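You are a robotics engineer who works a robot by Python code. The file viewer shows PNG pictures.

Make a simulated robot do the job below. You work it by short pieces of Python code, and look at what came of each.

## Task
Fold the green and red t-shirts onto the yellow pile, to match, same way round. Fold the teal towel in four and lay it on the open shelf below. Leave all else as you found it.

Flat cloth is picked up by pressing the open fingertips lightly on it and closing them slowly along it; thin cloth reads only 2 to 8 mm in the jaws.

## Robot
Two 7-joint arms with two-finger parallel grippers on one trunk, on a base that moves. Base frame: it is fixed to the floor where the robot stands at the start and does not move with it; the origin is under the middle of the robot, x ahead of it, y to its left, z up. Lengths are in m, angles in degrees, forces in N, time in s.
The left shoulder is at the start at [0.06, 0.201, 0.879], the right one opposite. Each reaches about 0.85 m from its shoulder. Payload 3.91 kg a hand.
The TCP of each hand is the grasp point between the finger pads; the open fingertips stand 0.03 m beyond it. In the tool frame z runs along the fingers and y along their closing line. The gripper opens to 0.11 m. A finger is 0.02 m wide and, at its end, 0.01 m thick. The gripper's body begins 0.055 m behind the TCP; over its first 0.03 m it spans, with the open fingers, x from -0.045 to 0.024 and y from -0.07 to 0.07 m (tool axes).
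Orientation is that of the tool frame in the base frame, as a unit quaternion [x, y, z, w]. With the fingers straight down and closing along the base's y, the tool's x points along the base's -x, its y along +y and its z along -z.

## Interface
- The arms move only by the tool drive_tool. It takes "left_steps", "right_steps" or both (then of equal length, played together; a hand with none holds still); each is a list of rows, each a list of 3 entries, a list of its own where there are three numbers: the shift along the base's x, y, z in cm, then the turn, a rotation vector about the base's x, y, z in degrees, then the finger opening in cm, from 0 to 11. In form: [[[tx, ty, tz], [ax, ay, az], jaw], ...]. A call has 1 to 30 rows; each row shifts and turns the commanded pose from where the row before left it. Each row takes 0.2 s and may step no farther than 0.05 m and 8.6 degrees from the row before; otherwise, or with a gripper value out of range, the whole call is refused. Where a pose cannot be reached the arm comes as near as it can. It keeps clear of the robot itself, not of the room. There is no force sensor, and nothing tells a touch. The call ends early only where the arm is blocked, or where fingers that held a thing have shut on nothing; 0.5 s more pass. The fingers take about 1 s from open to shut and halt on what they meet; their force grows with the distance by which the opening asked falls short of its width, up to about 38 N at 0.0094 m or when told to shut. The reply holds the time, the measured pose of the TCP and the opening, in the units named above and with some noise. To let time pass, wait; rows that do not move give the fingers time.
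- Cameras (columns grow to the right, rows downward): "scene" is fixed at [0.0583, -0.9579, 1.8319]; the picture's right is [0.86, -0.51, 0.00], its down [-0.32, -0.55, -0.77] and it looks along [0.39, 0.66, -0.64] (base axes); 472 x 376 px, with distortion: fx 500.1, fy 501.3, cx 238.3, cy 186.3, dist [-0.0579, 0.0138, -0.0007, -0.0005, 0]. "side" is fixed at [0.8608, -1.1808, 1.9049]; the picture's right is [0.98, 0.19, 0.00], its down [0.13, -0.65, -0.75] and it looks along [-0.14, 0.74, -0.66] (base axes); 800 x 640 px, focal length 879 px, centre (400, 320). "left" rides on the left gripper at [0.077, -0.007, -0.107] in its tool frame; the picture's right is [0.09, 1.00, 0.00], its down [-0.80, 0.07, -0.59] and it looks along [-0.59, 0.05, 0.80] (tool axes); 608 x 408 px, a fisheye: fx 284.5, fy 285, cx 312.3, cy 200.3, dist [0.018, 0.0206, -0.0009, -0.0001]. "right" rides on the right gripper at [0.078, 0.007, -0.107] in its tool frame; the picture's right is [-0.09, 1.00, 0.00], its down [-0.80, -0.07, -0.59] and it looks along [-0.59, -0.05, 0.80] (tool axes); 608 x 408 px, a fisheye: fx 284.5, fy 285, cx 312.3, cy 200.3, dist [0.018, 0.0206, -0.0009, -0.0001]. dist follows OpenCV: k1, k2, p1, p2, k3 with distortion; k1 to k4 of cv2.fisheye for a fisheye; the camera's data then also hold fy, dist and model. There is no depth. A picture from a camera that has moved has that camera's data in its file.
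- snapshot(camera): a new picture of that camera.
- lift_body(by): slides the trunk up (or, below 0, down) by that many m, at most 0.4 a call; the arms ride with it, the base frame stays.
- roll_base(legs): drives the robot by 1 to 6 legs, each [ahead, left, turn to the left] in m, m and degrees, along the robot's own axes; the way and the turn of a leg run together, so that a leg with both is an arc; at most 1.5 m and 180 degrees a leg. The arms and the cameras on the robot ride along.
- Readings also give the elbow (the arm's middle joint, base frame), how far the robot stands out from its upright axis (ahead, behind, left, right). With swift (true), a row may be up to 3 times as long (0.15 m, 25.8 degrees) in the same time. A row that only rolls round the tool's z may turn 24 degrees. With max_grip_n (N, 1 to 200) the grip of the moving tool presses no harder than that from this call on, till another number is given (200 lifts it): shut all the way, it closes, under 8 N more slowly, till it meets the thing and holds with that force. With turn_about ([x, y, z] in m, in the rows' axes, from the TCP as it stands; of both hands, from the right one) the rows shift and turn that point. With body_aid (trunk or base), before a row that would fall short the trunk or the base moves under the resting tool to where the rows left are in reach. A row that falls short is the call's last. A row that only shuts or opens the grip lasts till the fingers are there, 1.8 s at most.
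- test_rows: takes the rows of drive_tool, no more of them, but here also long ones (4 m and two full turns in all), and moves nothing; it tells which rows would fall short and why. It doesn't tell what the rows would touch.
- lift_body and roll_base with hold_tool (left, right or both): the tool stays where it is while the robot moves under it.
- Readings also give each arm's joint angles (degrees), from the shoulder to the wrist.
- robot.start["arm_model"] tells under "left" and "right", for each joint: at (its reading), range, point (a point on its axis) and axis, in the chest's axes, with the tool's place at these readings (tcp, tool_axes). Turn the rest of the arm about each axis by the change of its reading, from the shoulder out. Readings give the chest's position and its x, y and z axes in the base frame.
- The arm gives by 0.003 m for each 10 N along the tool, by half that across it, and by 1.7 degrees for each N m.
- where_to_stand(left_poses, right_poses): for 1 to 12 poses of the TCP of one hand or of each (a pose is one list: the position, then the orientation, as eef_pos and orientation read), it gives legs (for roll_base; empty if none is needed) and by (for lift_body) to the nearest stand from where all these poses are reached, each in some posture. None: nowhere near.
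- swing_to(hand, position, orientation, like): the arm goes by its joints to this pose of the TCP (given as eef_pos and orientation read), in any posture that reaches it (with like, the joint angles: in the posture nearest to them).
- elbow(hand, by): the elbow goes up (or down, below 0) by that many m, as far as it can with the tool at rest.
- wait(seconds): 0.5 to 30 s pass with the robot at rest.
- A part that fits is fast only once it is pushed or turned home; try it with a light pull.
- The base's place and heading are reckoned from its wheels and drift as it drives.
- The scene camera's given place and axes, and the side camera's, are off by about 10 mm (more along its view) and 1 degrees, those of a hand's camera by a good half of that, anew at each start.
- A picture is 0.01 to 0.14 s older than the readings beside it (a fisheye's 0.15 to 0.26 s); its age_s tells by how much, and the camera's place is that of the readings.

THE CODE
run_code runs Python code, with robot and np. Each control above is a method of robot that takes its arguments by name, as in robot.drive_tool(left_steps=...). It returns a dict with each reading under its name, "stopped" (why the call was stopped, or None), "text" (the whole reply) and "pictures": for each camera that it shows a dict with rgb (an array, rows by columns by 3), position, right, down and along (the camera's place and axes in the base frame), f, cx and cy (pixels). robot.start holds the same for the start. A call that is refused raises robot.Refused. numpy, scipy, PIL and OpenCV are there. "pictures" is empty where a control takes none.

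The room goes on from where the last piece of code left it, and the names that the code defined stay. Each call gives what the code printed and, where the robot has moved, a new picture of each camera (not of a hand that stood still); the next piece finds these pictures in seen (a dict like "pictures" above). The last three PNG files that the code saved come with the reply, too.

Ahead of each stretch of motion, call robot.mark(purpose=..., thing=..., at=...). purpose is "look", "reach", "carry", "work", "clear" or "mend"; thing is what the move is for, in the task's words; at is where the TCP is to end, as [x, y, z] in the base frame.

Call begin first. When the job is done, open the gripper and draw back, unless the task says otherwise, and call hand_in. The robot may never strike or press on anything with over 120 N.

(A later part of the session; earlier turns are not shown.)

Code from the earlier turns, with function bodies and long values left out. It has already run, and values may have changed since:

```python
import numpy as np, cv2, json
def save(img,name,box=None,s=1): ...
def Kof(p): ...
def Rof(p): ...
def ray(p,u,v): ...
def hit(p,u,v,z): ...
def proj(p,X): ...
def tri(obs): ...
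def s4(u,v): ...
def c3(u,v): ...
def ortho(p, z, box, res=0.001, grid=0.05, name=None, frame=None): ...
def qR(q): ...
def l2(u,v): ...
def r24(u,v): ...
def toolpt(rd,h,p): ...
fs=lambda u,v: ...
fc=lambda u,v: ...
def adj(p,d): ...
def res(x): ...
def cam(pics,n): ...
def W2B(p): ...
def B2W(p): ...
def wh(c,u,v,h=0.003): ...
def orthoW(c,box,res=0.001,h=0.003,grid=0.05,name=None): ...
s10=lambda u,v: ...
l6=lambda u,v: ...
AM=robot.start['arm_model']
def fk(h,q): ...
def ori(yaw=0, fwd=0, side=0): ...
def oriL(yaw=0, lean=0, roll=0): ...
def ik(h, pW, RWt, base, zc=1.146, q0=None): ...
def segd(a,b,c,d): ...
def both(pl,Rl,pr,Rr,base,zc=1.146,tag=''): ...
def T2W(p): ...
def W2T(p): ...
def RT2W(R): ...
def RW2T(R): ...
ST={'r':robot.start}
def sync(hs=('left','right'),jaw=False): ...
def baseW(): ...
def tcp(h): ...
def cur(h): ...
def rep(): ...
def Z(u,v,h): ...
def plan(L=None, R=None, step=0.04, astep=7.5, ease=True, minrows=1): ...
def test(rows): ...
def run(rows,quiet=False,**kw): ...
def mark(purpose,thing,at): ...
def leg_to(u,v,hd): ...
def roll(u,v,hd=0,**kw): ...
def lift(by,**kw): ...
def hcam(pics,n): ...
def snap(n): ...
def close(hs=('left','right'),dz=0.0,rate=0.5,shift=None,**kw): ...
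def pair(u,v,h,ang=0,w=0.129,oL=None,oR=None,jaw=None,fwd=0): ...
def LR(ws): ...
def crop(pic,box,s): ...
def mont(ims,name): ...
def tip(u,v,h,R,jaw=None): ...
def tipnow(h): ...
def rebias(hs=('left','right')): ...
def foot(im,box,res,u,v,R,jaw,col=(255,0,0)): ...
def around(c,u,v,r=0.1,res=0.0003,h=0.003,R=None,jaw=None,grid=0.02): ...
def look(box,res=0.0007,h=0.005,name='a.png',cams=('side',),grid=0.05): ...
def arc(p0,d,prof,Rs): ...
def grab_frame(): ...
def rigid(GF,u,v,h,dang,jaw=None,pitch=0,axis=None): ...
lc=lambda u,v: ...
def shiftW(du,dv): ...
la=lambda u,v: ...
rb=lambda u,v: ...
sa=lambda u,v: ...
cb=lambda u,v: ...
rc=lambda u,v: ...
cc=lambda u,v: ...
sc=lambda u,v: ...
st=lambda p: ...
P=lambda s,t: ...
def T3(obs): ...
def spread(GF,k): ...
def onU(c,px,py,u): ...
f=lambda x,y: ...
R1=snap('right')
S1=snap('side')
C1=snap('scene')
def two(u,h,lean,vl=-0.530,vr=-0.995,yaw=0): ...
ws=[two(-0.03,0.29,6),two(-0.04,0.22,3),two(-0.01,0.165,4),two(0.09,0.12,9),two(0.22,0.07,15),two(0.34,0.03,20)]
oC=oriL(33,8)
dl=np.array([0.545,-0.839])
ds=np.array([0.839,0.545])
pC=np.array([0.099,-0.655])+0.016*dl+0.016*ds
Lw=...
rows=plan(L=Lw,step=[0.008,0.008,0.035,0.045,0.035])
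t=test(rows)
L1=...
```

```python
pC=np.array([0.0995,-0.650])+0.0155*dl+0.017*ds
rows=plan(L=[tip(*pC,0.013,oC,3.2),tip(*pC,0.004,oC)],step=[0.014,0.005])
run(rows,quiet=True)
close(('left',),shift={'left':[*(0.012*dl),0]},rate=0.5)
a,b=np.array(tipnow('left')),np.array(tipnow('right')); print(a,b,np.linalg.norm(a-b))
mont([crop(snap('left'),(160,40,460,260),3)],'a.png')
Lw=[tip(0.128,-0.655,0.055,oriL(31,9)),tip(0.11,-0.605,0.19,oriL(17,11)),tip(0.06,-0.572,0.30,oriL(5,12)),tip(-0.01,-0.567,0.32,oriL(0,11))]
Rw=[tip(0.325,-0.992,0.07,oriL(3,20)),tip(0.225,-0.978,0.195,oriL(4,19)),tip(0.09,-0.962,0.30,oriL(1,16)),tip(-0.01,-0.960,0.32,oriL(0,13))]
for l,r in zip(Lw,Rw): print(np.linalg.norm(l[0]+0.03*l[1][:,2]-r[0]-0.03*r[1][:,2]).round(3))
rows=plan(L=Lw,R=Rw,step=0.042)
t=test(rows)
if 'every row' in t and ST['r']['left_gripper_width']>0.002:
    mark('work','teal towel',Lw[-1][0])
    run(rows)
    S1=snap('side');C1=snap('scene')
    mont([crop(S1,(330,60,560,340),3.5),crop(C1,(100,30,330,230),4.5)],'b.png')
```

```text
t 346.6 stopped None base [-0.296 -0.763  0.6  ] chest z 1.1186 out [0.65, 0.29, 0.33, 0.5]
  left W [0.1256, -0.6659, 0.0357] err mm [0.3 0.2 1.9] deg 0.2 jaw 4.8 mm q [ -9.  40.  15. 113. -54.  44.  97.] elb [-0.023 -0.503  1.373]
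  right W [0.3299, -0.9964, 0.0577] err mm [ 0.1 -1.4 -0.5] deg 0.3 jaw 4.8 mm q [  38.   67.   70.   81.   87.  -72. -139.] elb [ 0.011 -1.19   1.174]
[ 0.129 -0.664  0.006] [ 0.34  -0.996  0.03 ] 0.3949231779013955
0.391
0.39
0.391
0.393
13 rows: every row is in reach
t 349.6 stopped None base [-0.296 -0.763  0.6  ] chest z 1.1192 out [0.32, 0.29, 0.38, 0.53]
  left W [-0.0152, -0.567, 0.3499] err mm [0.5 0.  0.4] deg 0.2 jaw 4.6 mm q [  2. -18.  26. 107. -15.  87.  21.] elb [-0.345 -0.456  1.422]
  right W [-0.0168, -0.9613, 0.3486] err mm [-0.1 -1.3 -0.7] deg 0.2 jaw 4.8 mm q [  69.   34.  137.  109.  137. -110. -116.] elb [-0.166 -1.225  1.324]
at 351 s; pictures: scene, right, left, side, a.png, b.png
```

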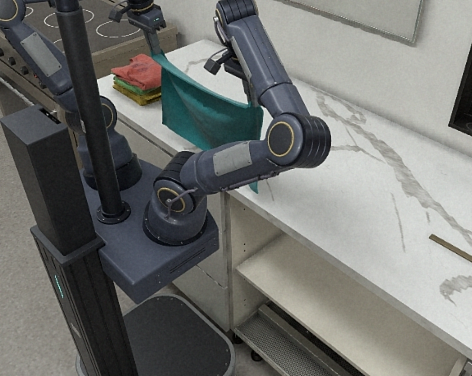

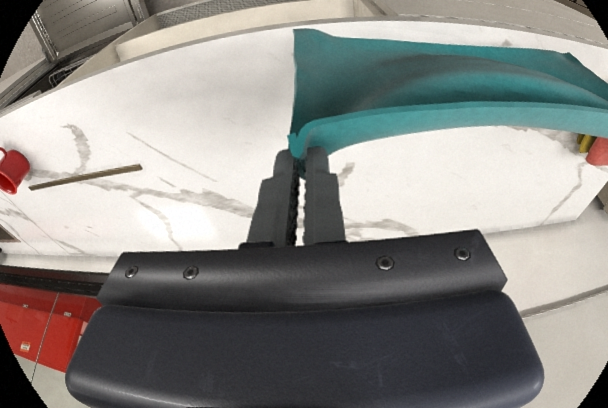

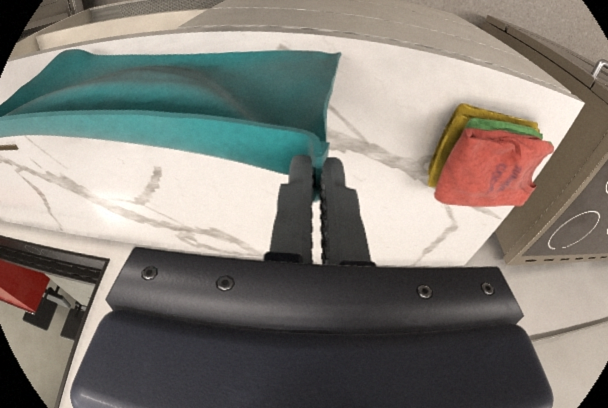

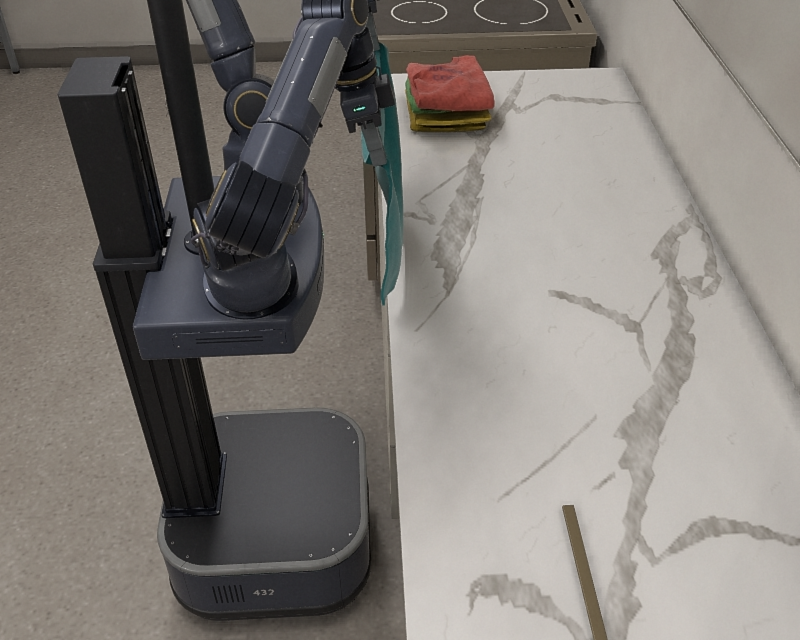

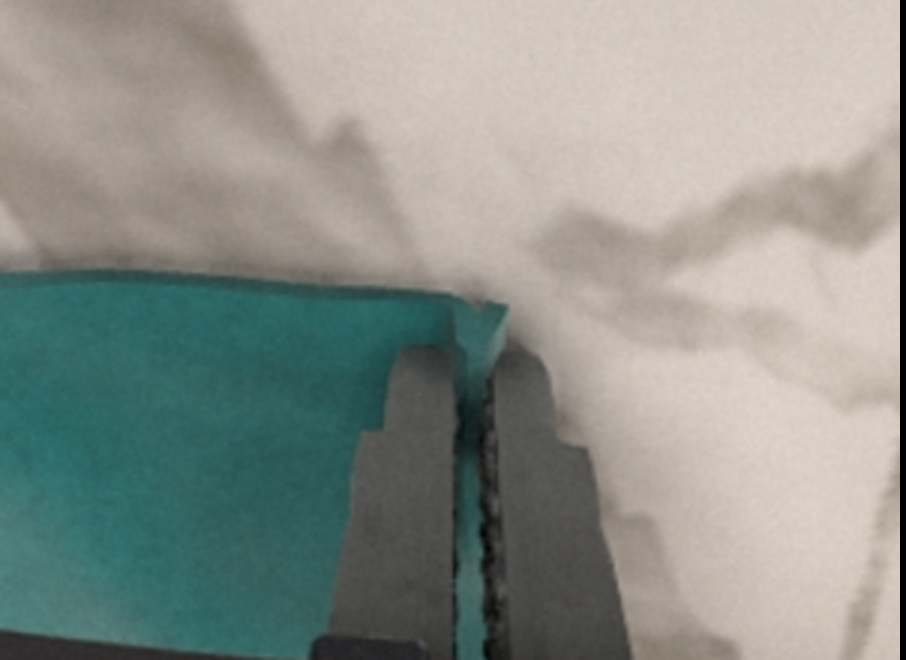

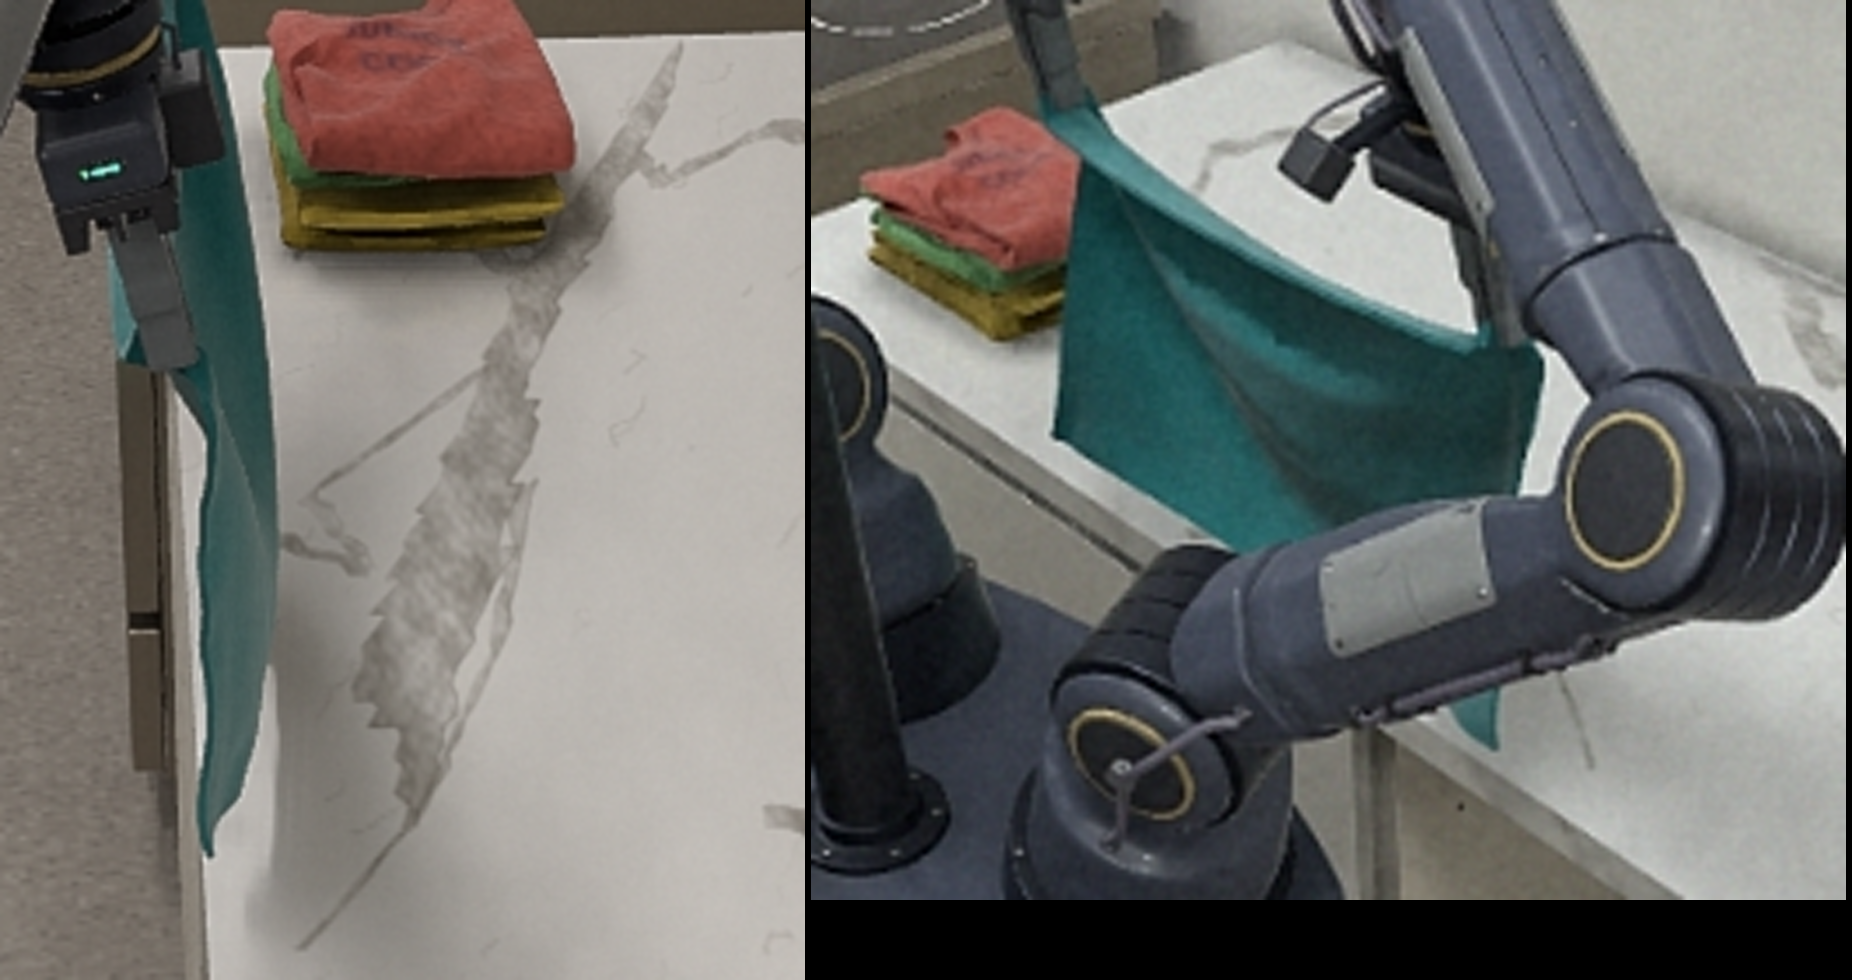

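```python
def two(u,h,lean,vl=-0.566,vr=-0.961): return [tip(u,vl,h,oriL(0,lean)),tip(u,vr,h,oriL(0,lean+4))]
ws=[two(0.02,0.285,11),two(0.095,0.215,14),two(0.19,0.135,17),two(0.29,0.075,20)]
rows=plan(**LR(ws),step=0.036)
t=test(rows)
if 'every row' in t:
    mark('work','teal towel',ws[-1][0][0])
    run(rows)
    look((-0.03,0.4,-1.05,-0.47),0.0007,cams=('side','scene'),h=0.004)
```

```text
12 rows: every row is in reach
t 356.7 stopped None base [-0.296 -0.763  0.6  ] chest z 1.1189 out [0.6, 0.29, 0.38, 0.51]
  left W [0.2805, -0.5661, 0.1037] err mm [ 0.8 -0.1  0.5] deg 0.2 jaw 4.6 mm q [  5.  37.  14.  92. -46.  42.  34.] elb [-0.035 -0.453  1.366]
  right W [0.2783, -0.9623, 0.1015] err mm [ 0.5 -1.3 -0.9] deg 0.3 jaw 4.8 mm q [  40.   59.   73.   96.   88.  -71. -127.] elb [-0.011 -1.198  1.217]
at 357 s; pictures: scene, right, left, side, a.png
```

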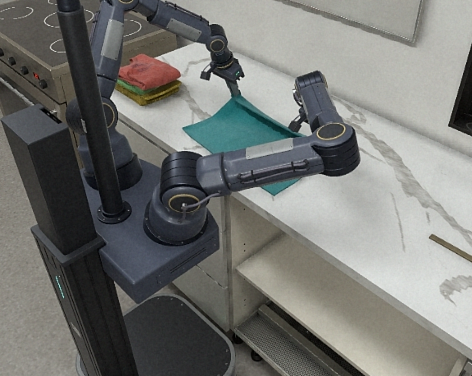

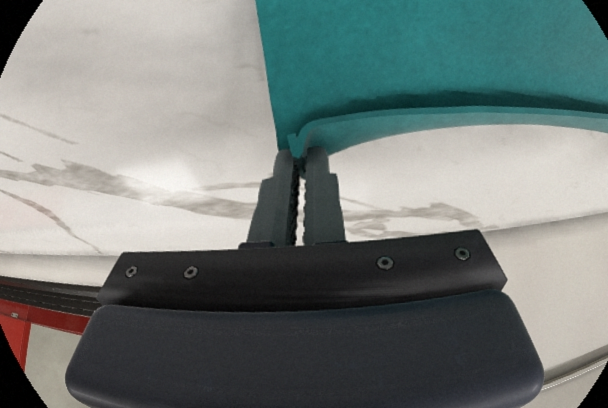

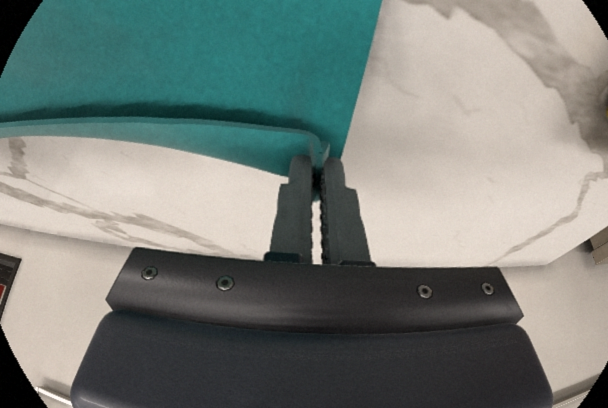

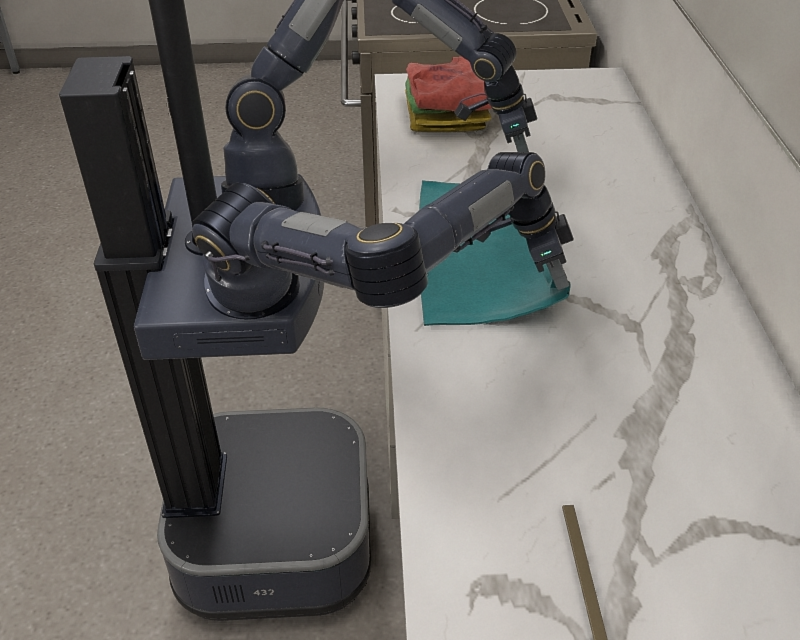

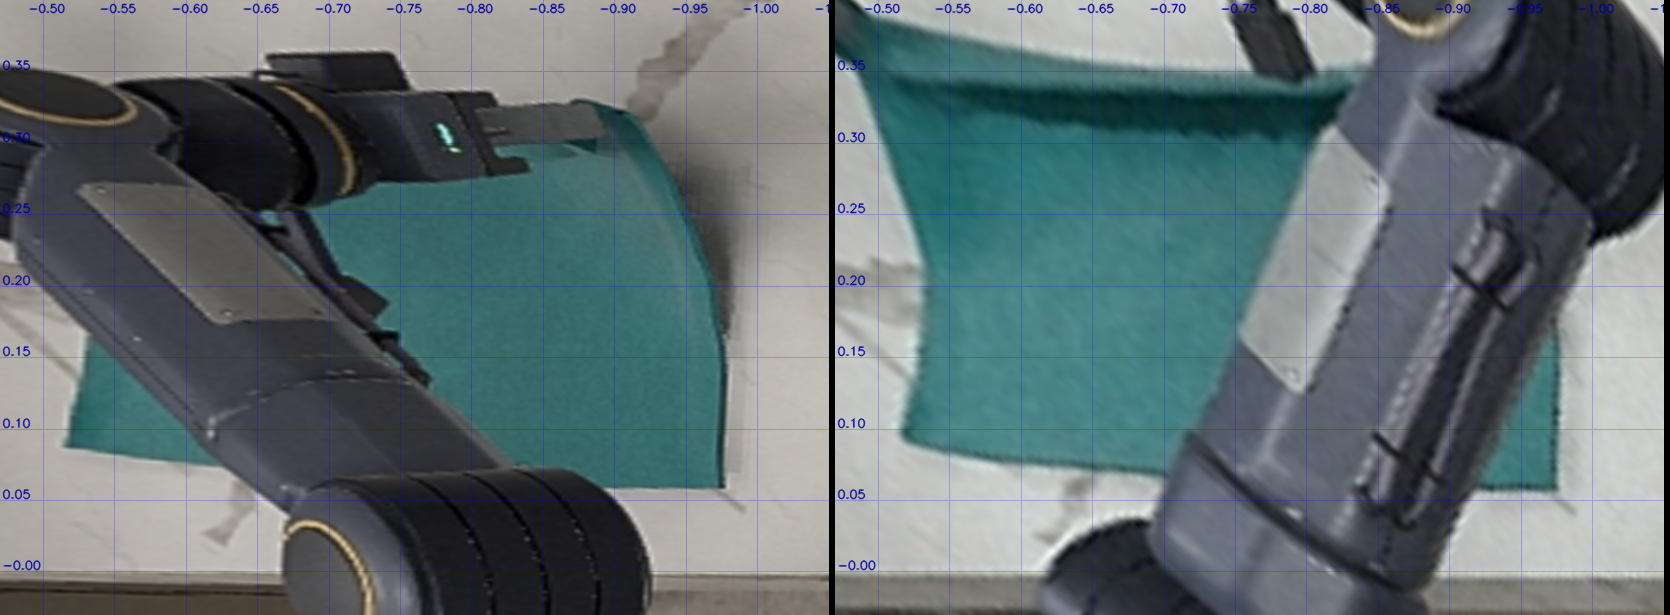

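```python
def two2(u,h,lean,k): return [tip(u+0.010*k,-0.566+0.006*k,h,oriL(-2.5*k,lean)),tip(u-0.010*k,-0.961+0.007*k,h,oriL(-2.5*k,lean+6))]
ws=[two2(0.255,0.11,18,0.3),two2(0.195,0.12,16,0.6),two2(0.132,0.09,14,0.9),two2(0.096,0.045,13,1),two2(0.088,0.022,13,1)]
rows=plan(**LR(ws),step=[0.025,0.028,0.028,0.022,0.012])
t=test(rows)
if 'every row' in t:
    mark('work','teal towel',ws[-1][0][0])
    run(rows)
    look((-0.03,0.3,-1.05,-0.47),0.0007,cams=('side','scene'),h=0.006)
    L1=snap('left');R1=snap('right')
    mont([crop(L1,(0,40,450,260),2),crop(R1,(160,40,608,260),2)],'b.png')
```

```text
13 rows: every row is in reach
t 360.2 stopped None base [-0.296 -0.763  0.6  ] chest z 1.1191 out [0.42, 0.29, 0.39, 0.55]
  left W [0.091, -0.5599, 0.0522] err mm [-0.3 -0.2  0.9] deg 0.3 jaw 4.6 mm q [  6.  23.  10. 128. -58.  28.  49.] elb [-0.109 -0.442  1.408]
  right W [0.0685, -0.9547, 0.0499] err mm [ 0.3 -1.2 -0.5] deg 0.3 jaw 4.8 mm q [ 55.  52.  77. 138.  84. -71. -97.] elb [-0.081 -1.241  1.239]
at 360 s; pictures: scene, right, left, side, a.png, b.png
```

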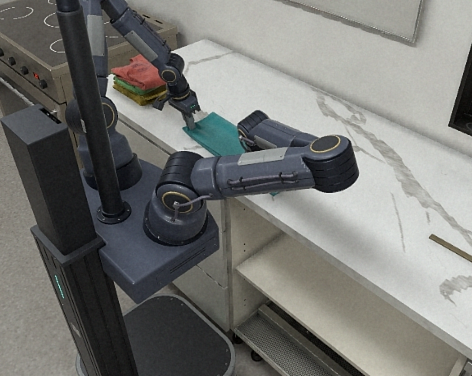

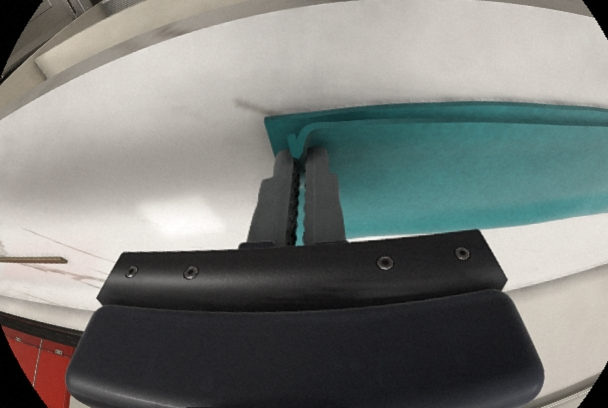

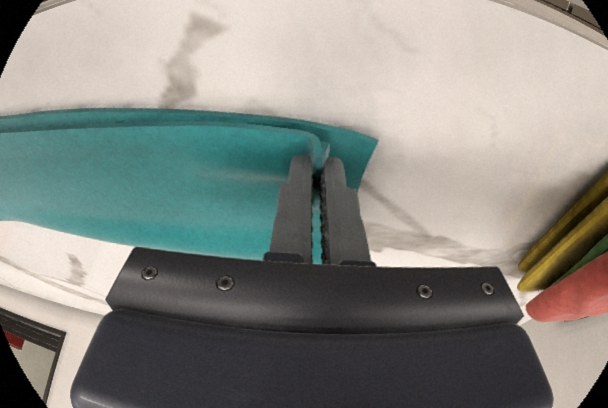

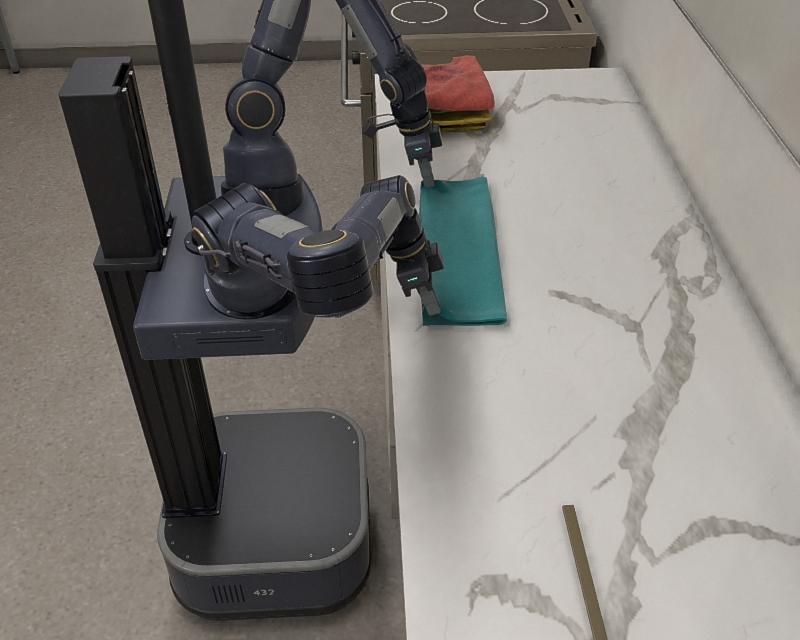

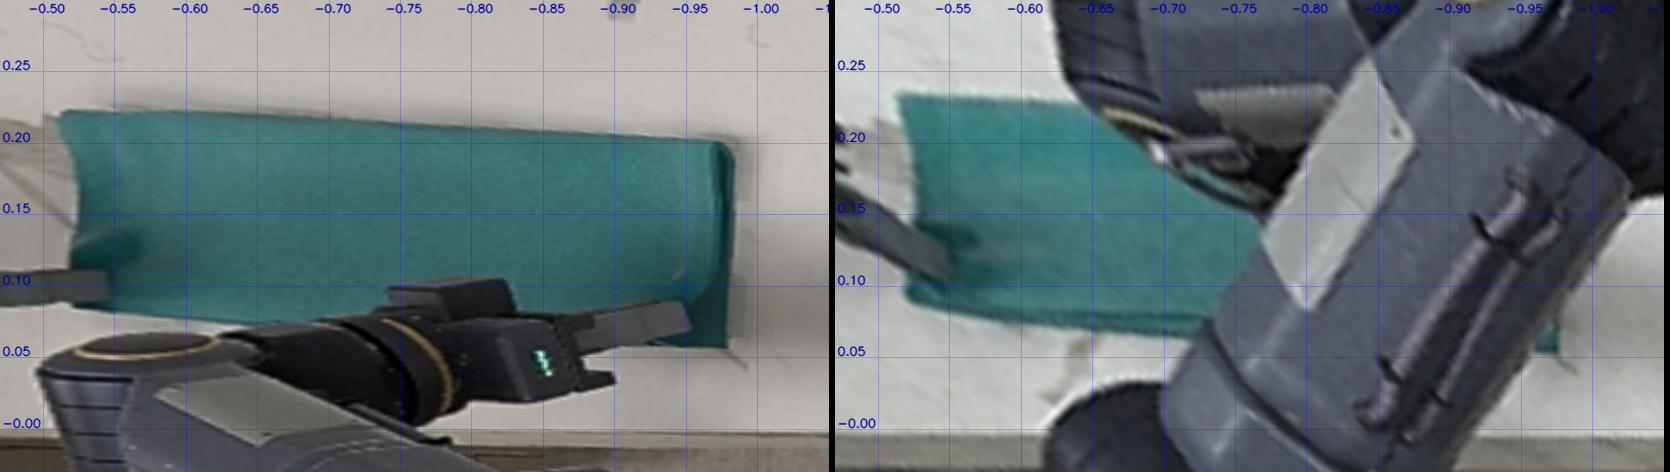

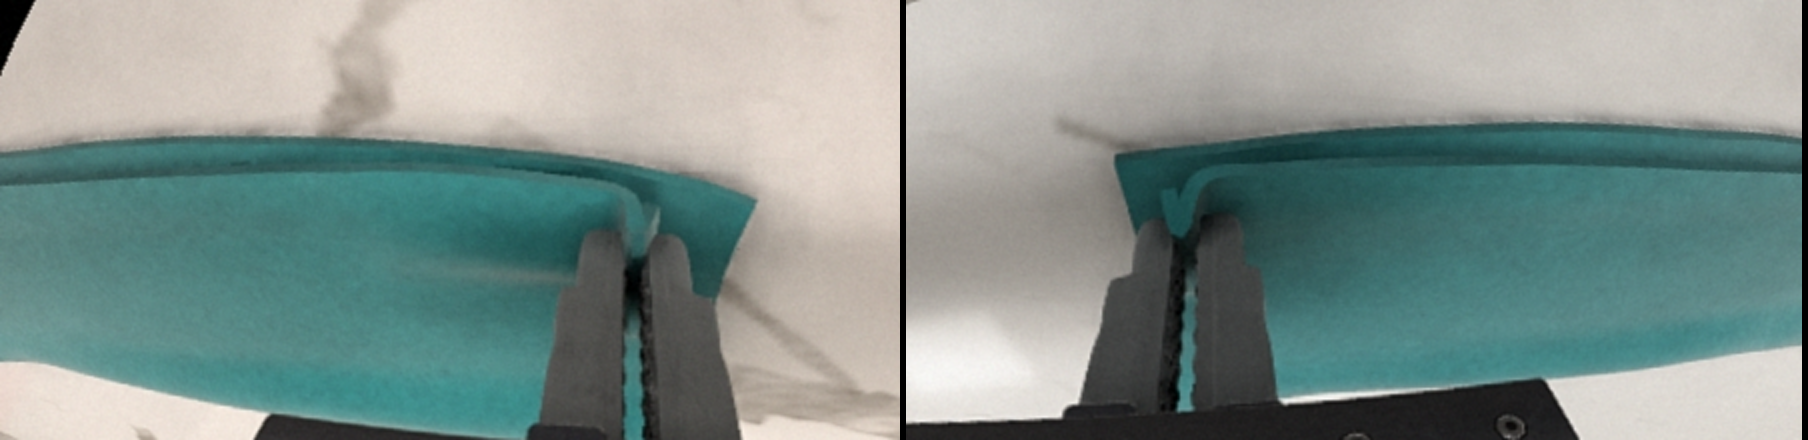

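```python
print('bottom left',wh(L1,377,140,0.005).round(3),'bottom right',wh(R1,265,117.5,0.004).round(3))
for c,q in((L1,(250,111)),(L1,(120,109)),(R1,(400,105)),(R1,(500,101))): print('bottom edge',wh(c,*q,0.001).round(3))
for c,q in((L1,(250,122)),(L1,(120,123)),(R1,(400,119)),(R1,(500,118))): print('top edge',[wh(c,*q,h).round(3)[:2] for h in(0.006,0.012,0.02)])
print(tipnow('left'),tipnow('right'))
```

```text
bottom left [ 0.087 -0.526  0.914] bottom right [ 0.057 -0.973  0.913]
bottom edge [ 0.075 -0.598  0.91 ]
bottom edge [ 0.07  -0.682  0.91 ]
bottom edge [ 0.061 -0.898  0.91 ]
bottom edge [ 0.061 -0.833  0.91 ]
top edge [array([ 0.079, -0.597]), array([ 0.074, -0.595]), array([ 0.069, -0.593])]
top edge [array([ 0.077, -0.682]), array([ 0.073, -0.676]), array([ 0.068, -0.669])]
top edge [array([ 0.067, -0.899]), array([ 0.062, -0.901]), array([ 0.055, -0.903])]
top edge [array([ 0.071, -0.832]), array([ 0.065, -0.837]), array([ 0.058, -0.844])]
[ 0.098 -0.56   0.023] [ 0.078 -0.955  0.022]
at 360 s; pictures: none, as the robot has not moved
```

```python
oa=oriL(-2.5,13); ob=oriL(-2.5,19)
oE=oriL(-2.5,4,-8)
Lw=[tip(0.097,-0.559,0.0155,oa,0),tip(0.097,-0.551,0.0145,oa,1.8),tip(0.098,-0.533,0.0145,oa,3.2),tip(0.099,-0.512,0.015,oa,3.2),tip(0.108,-0.508,0.04,oriL(-2.5,10,-3),3.2),tip(0.152,-0.540,0.045,oE,3.2)]
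Rw=[tip(0.076,-0.955,0.016,ob,0),tip(0.076,-0.962,0.0155,ob,1.8),tip(0.075,-0.980,0.0155,ob,3.2),tip(0.074,-1.0,0.016,ob,3.2),tip(0.078,-1.01,0.045,oriL(-2.5,19),3.2),tip(0.10,-1.06,0.09,oriL(-2.5,20),3.2)]
rows=plan(L=Lw,R=Rw,step=[0.008,0.008,0.012,0.014,0.028,0.035],ease=False)
t=test(rows)
if 'every row' in t:
    mark('clear','teal towel',Lw[-1][0])
    run(rows)
    look((-0.03,0.3,-1.05,-0.47),0.0007,cams=('side','scene'),h=0.006)
    L1=snap('left');R1=snap('right')
    mont([around(L1,0.152,-0.54,R=oE,jaw=3.2,h=0.005),crop(L1,(100,0,450,260),2.4),crop(R1,(300,0,608,200),2)],'b.png')
```

```text
8 rows: every row is in reach
t 362.3 stopped None base [-0.296 -0.763  0.6  ] chest z 1.1188 out [0.49, 0.29, 0.43, 0.59]
  left W [0.1503, -0.537, 0.0757] err mm [ 0.2 -1.3  1. ] deg 0.3 jaw 32.0 mm q [ 20.  28.  21. 108. -31.  46.  16.] elb [-0.088 -0.405  1.379]
  right W [0.0902, -1.0614, 0.1173] err mm [ 0.4 -1.8 -0.9] deg 0.3 jaw 32.0 mm q [  84.   44.   97.  128.  101.  -68. -131.] elb [-0.208 -1.269  1.265]
at 362 s; pictures: scene, right, left, side, a.png
```

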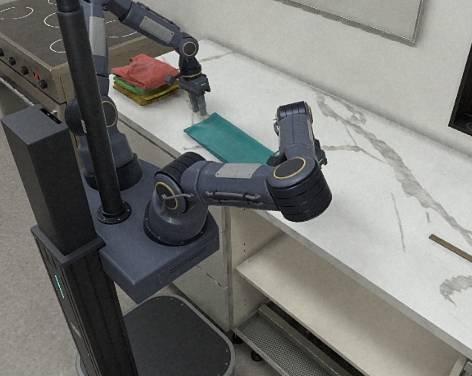

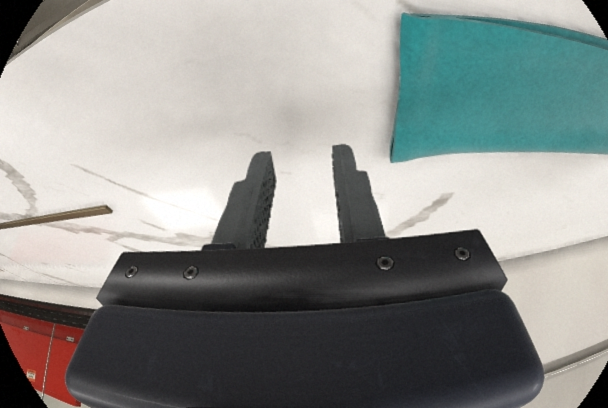

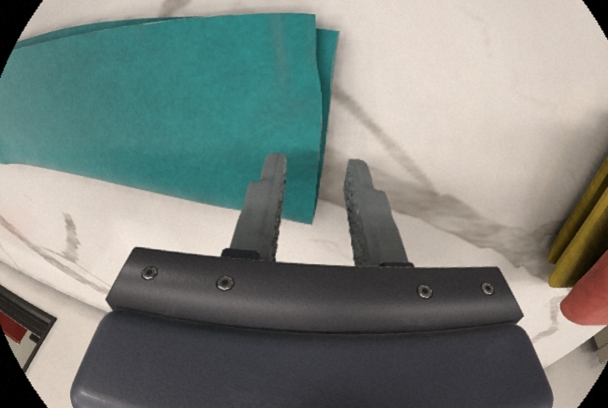

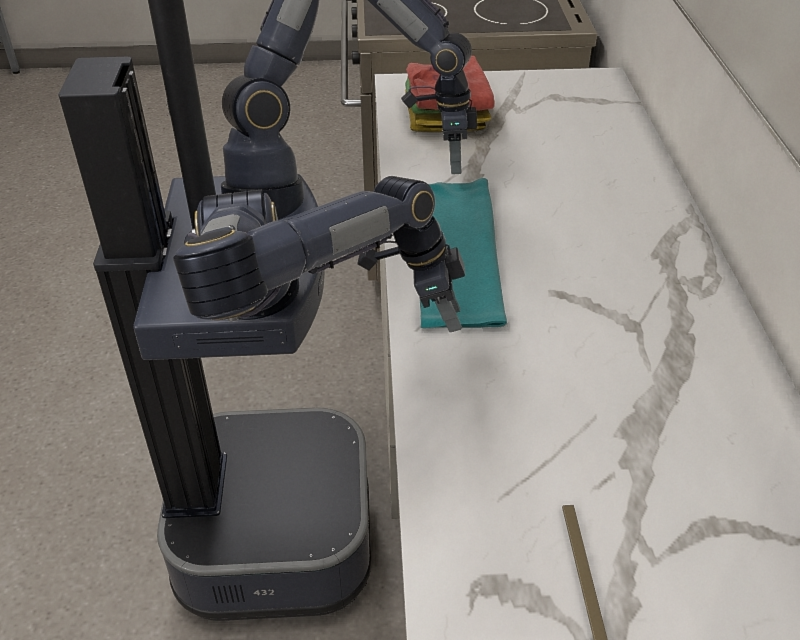

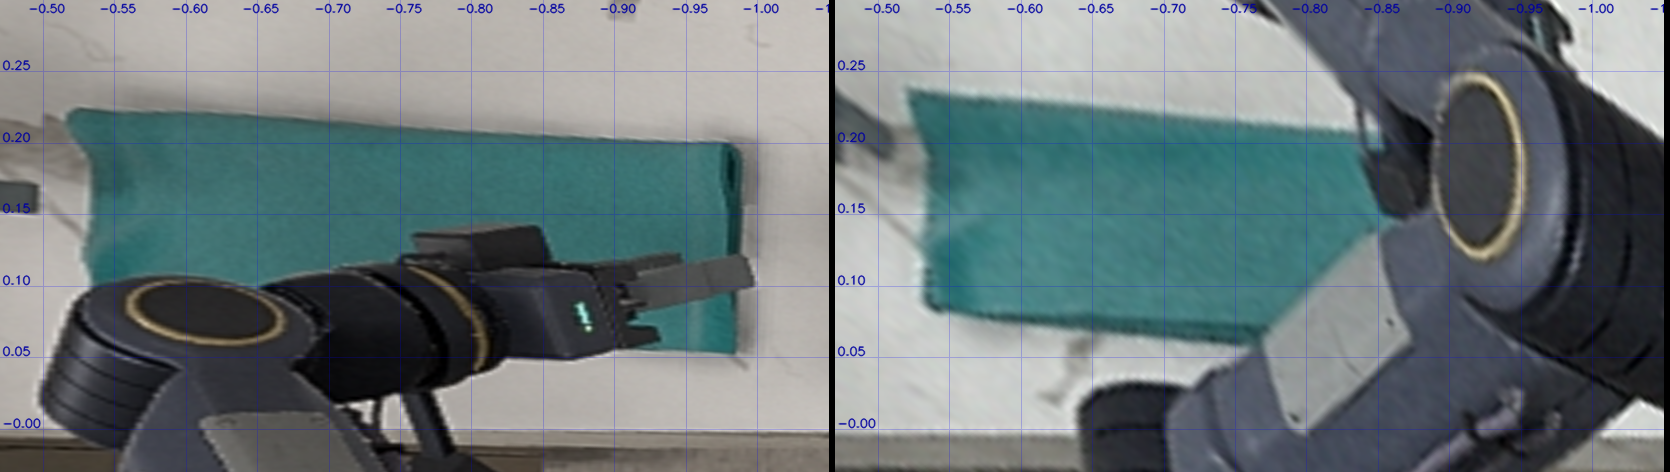

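```python
L1=snap('left');R1=snap('right')
mont([around(L1,0.152,-0.545,R=oE,jaw=3.2,h=0.005),around(R1,0.13,-0.98,h=0.005)],'c.png')
```

```text
at 362 s; pictures: c.png
```

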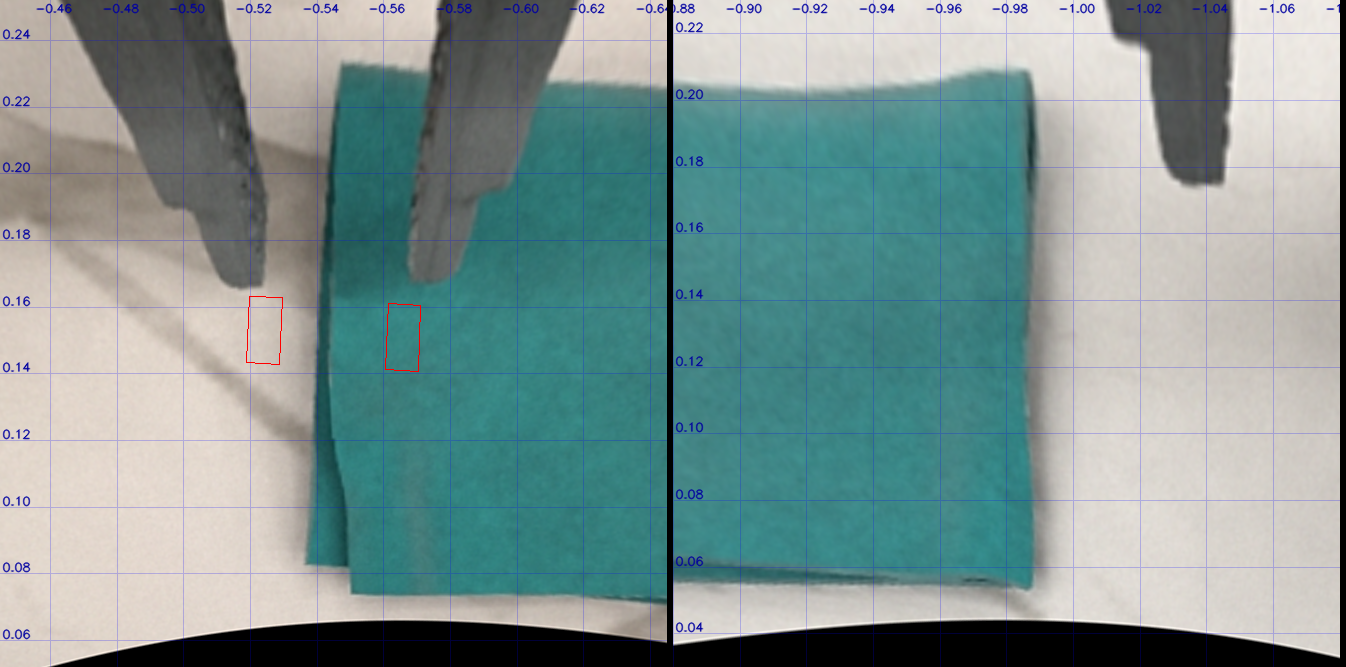

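```python
print([np.round(r) for r in AM['right']['range']])
pE=np.array([0.151,-0.555])
Lw=[tip(*pE,0.018,oE,3.2),tip(*pE,0.0035,oE)]
Rw=[tip(0.12,-1.15,0.13,oriL(0,26),3.2),tip(0.13,-1.21,0.15,oriL(4,32),3.2)]
rows=plan(L=Lw,R=Rw,step=[0.04,0.022])
Lf=[tip(0.150,-0.575,0.05,oriL(-2.5,4,-8),0),tip(0.147,-0.63,0.125,oriL(-2.5,4,-4)),tip(0.142,-0.72,0.16,oriL(-2.5,4,3)),tip(0.137,-0.82,0.15,oriL(-2.5,4,11)),tip(0.132,-0.905,0.10,oriL(-2.5,4,19)),tip(0.130,-0.948,0.055,oriL(-2.5,4,24)),tip(0.129,-0.956,0.036,oriL(-2.5,4,25))]
t=test(rows)
t2=test(plan(L=Lw+Lf+[tip(0.128,-1.01,0.03,oriL(-2.5,4,20))],R=Rw+[Rw[-1]]*(len(Lf)+1),step=0.045))
if 'every row' in t and 'every row' in t2:
    mark('reach','teal towel',Z(*pE,0.035))
    run(rows)
    close(('left',),shift={'left':[0,-0.012,0]},rate=0.5)
    print(tipnow('left'))
    mont([crop(snap('left'),(160,0,460,260),3),crop(snap('side'),(410,150,510,215),9)],'a.png')
```

```text
[array([-129.,  129.]), array([-84., 118.]), array([-147.,  147.]), array([  2., 152.]), array([-164.,  164.]), array([-115.,  115.]), array([-172.,  172.])]
7 rows: every row is in reach
18 rows: every row is in reach
t 364.5 stopped None base [-0.296 -0.763  0.6  ] chest z 1.1188 out [0.49, 0.29, 0.42, 0.59]
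  left W [0.1496, -0.5513, 0.0364] err mm [ 0.5 -0.5  3.2] deg 0.5 jaw 31.8 mm q [ 18.  34.  18. 109. -35.  40.  21.] elb [-0.06  -0.41   1.363]
  right W [0.1143, -1.2125, 0.1746] err mm [ 0.2 -1.4 -0.9] deg 0.1 jaw 32.0 mm q [ 103.   56.  111.  109.  105.  -68. -171.] elb [-0.295 -1.286  1.205]
t 366.3 stopped None base [-0.296 -0.763  0.6  ] chest z 1.1188 out [0.49, 0.29, 0.42, 0.59]
  left W [0.1501, -0.563, 0.0362] err mm [ 1.  -0.3  3. ] deg 0.4 jaw 9.4 mm q [ 16.  34.  17. 110. -36.  39.  23.] elb [-0.056 -0.416  1.364]
  right W [0.1145, -1.2122, 0.1747] err mm [ 0.3 -1.1 -0.8] deg 0.1 jaw 32.0 mm q [ 103.   56.  111.  109.  105.  -68. -171.] elb [-0.295 -1.286  1.205]
[ 0.152 -0.567  0.006]
at 366 s; pictures: scene, right, left, side, a.png
```

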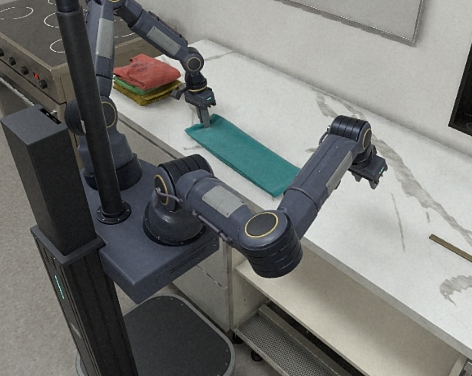

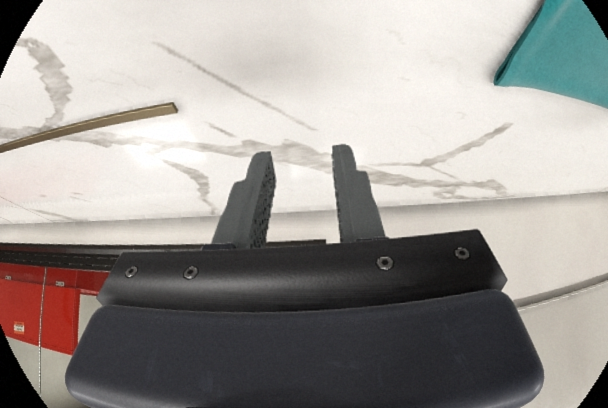

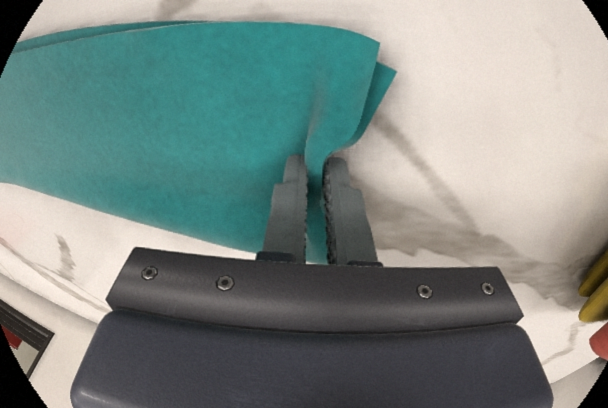

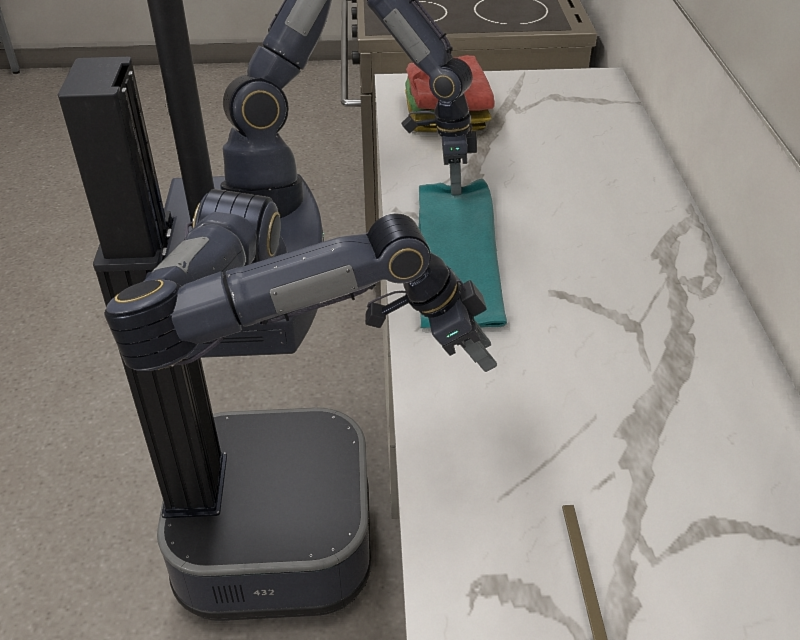

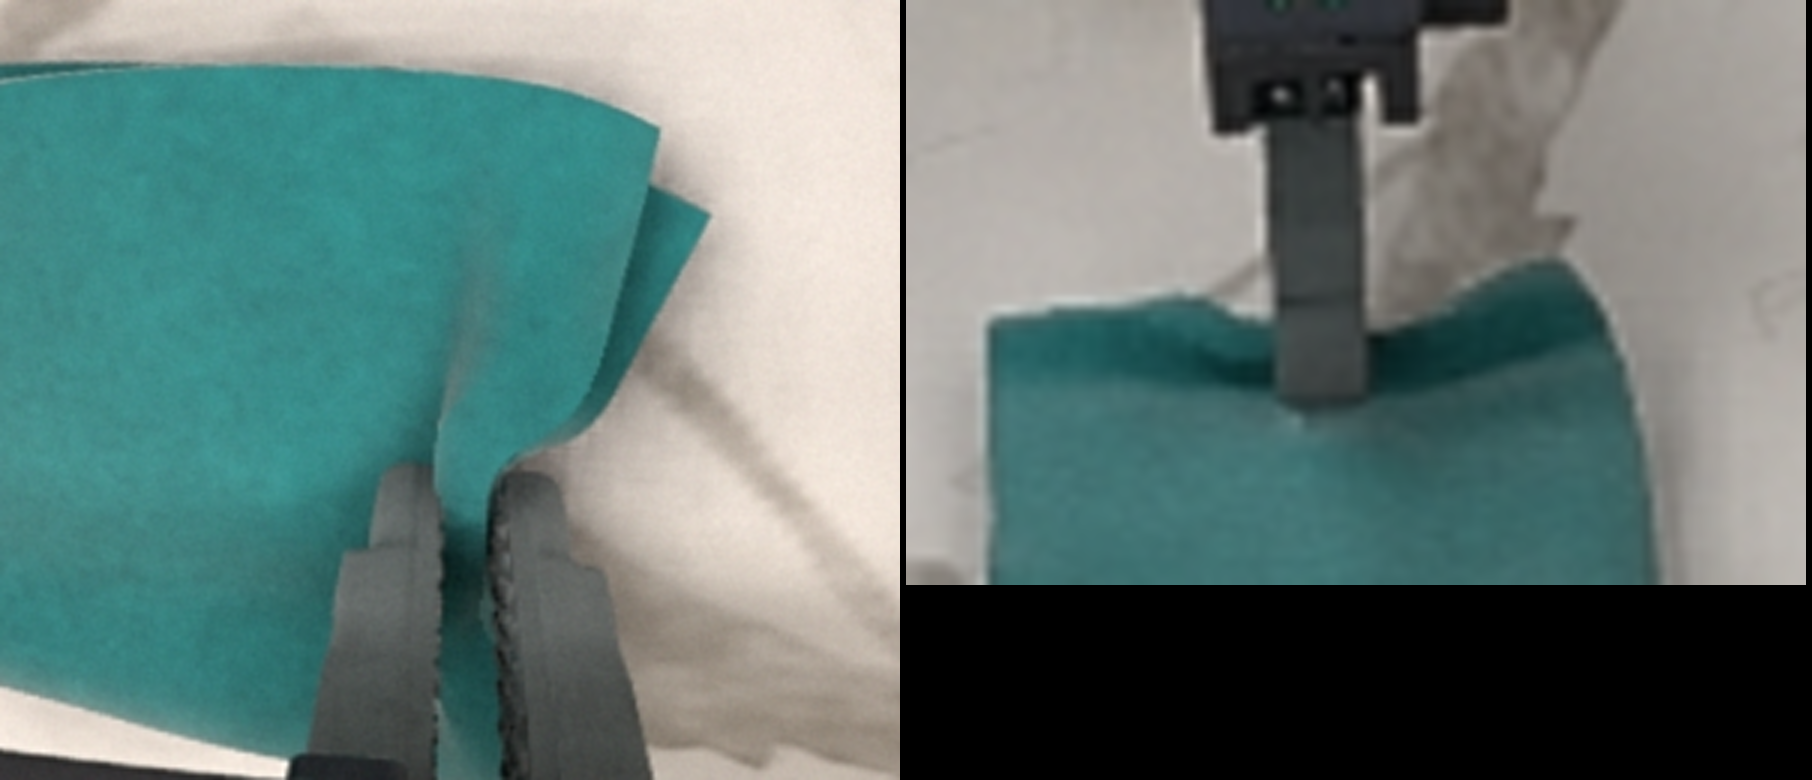

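```python
rows=plan(L=Lf,step=[0.028,0.032,0.034,0.034,0.03,0.022,0.012])
t=test(rows)
if 'every row' in t:
    mark('work','teal towel',Lf[-1][0])
    run(rows)
    mont([crop(snap('left'),(160,0,560,260),2.4),crop(snap('side'),(400,230,530,345),6)],'a.png')
    mont([crop(snap('scene'),(220,120,330,210),8),crop(snap('right'),(430,0,608,140),5)],'c.png')
```

```text
20 rows: every row is in reach
t 370.8 stopped None base [-0.296 -0.763  0.6  ] chest z 1.1183 out [0.46, 0.29, 0.3, 0.59]
  left W [0.1276, -0.97, 0.0632] err mm [ 1.  -1.4  0. ] deg 0.2 jaw 7.7 mm q [-48.  83.  17.  44. -45.  95.  66.] elb [-0.012 -0.78   1.245]
  right W [0.1142, -1.2124, 0.1747] err mm [ 0.1 -1.3 -0.8] deg 0.1 jaw 32.0 mm q [ 103.   56.  111.  110.  105.  -68. -171.] elb [-0.296 -1.285  1.206]
at 371 s; pictures: scene, left, side, a.png, c.png
```

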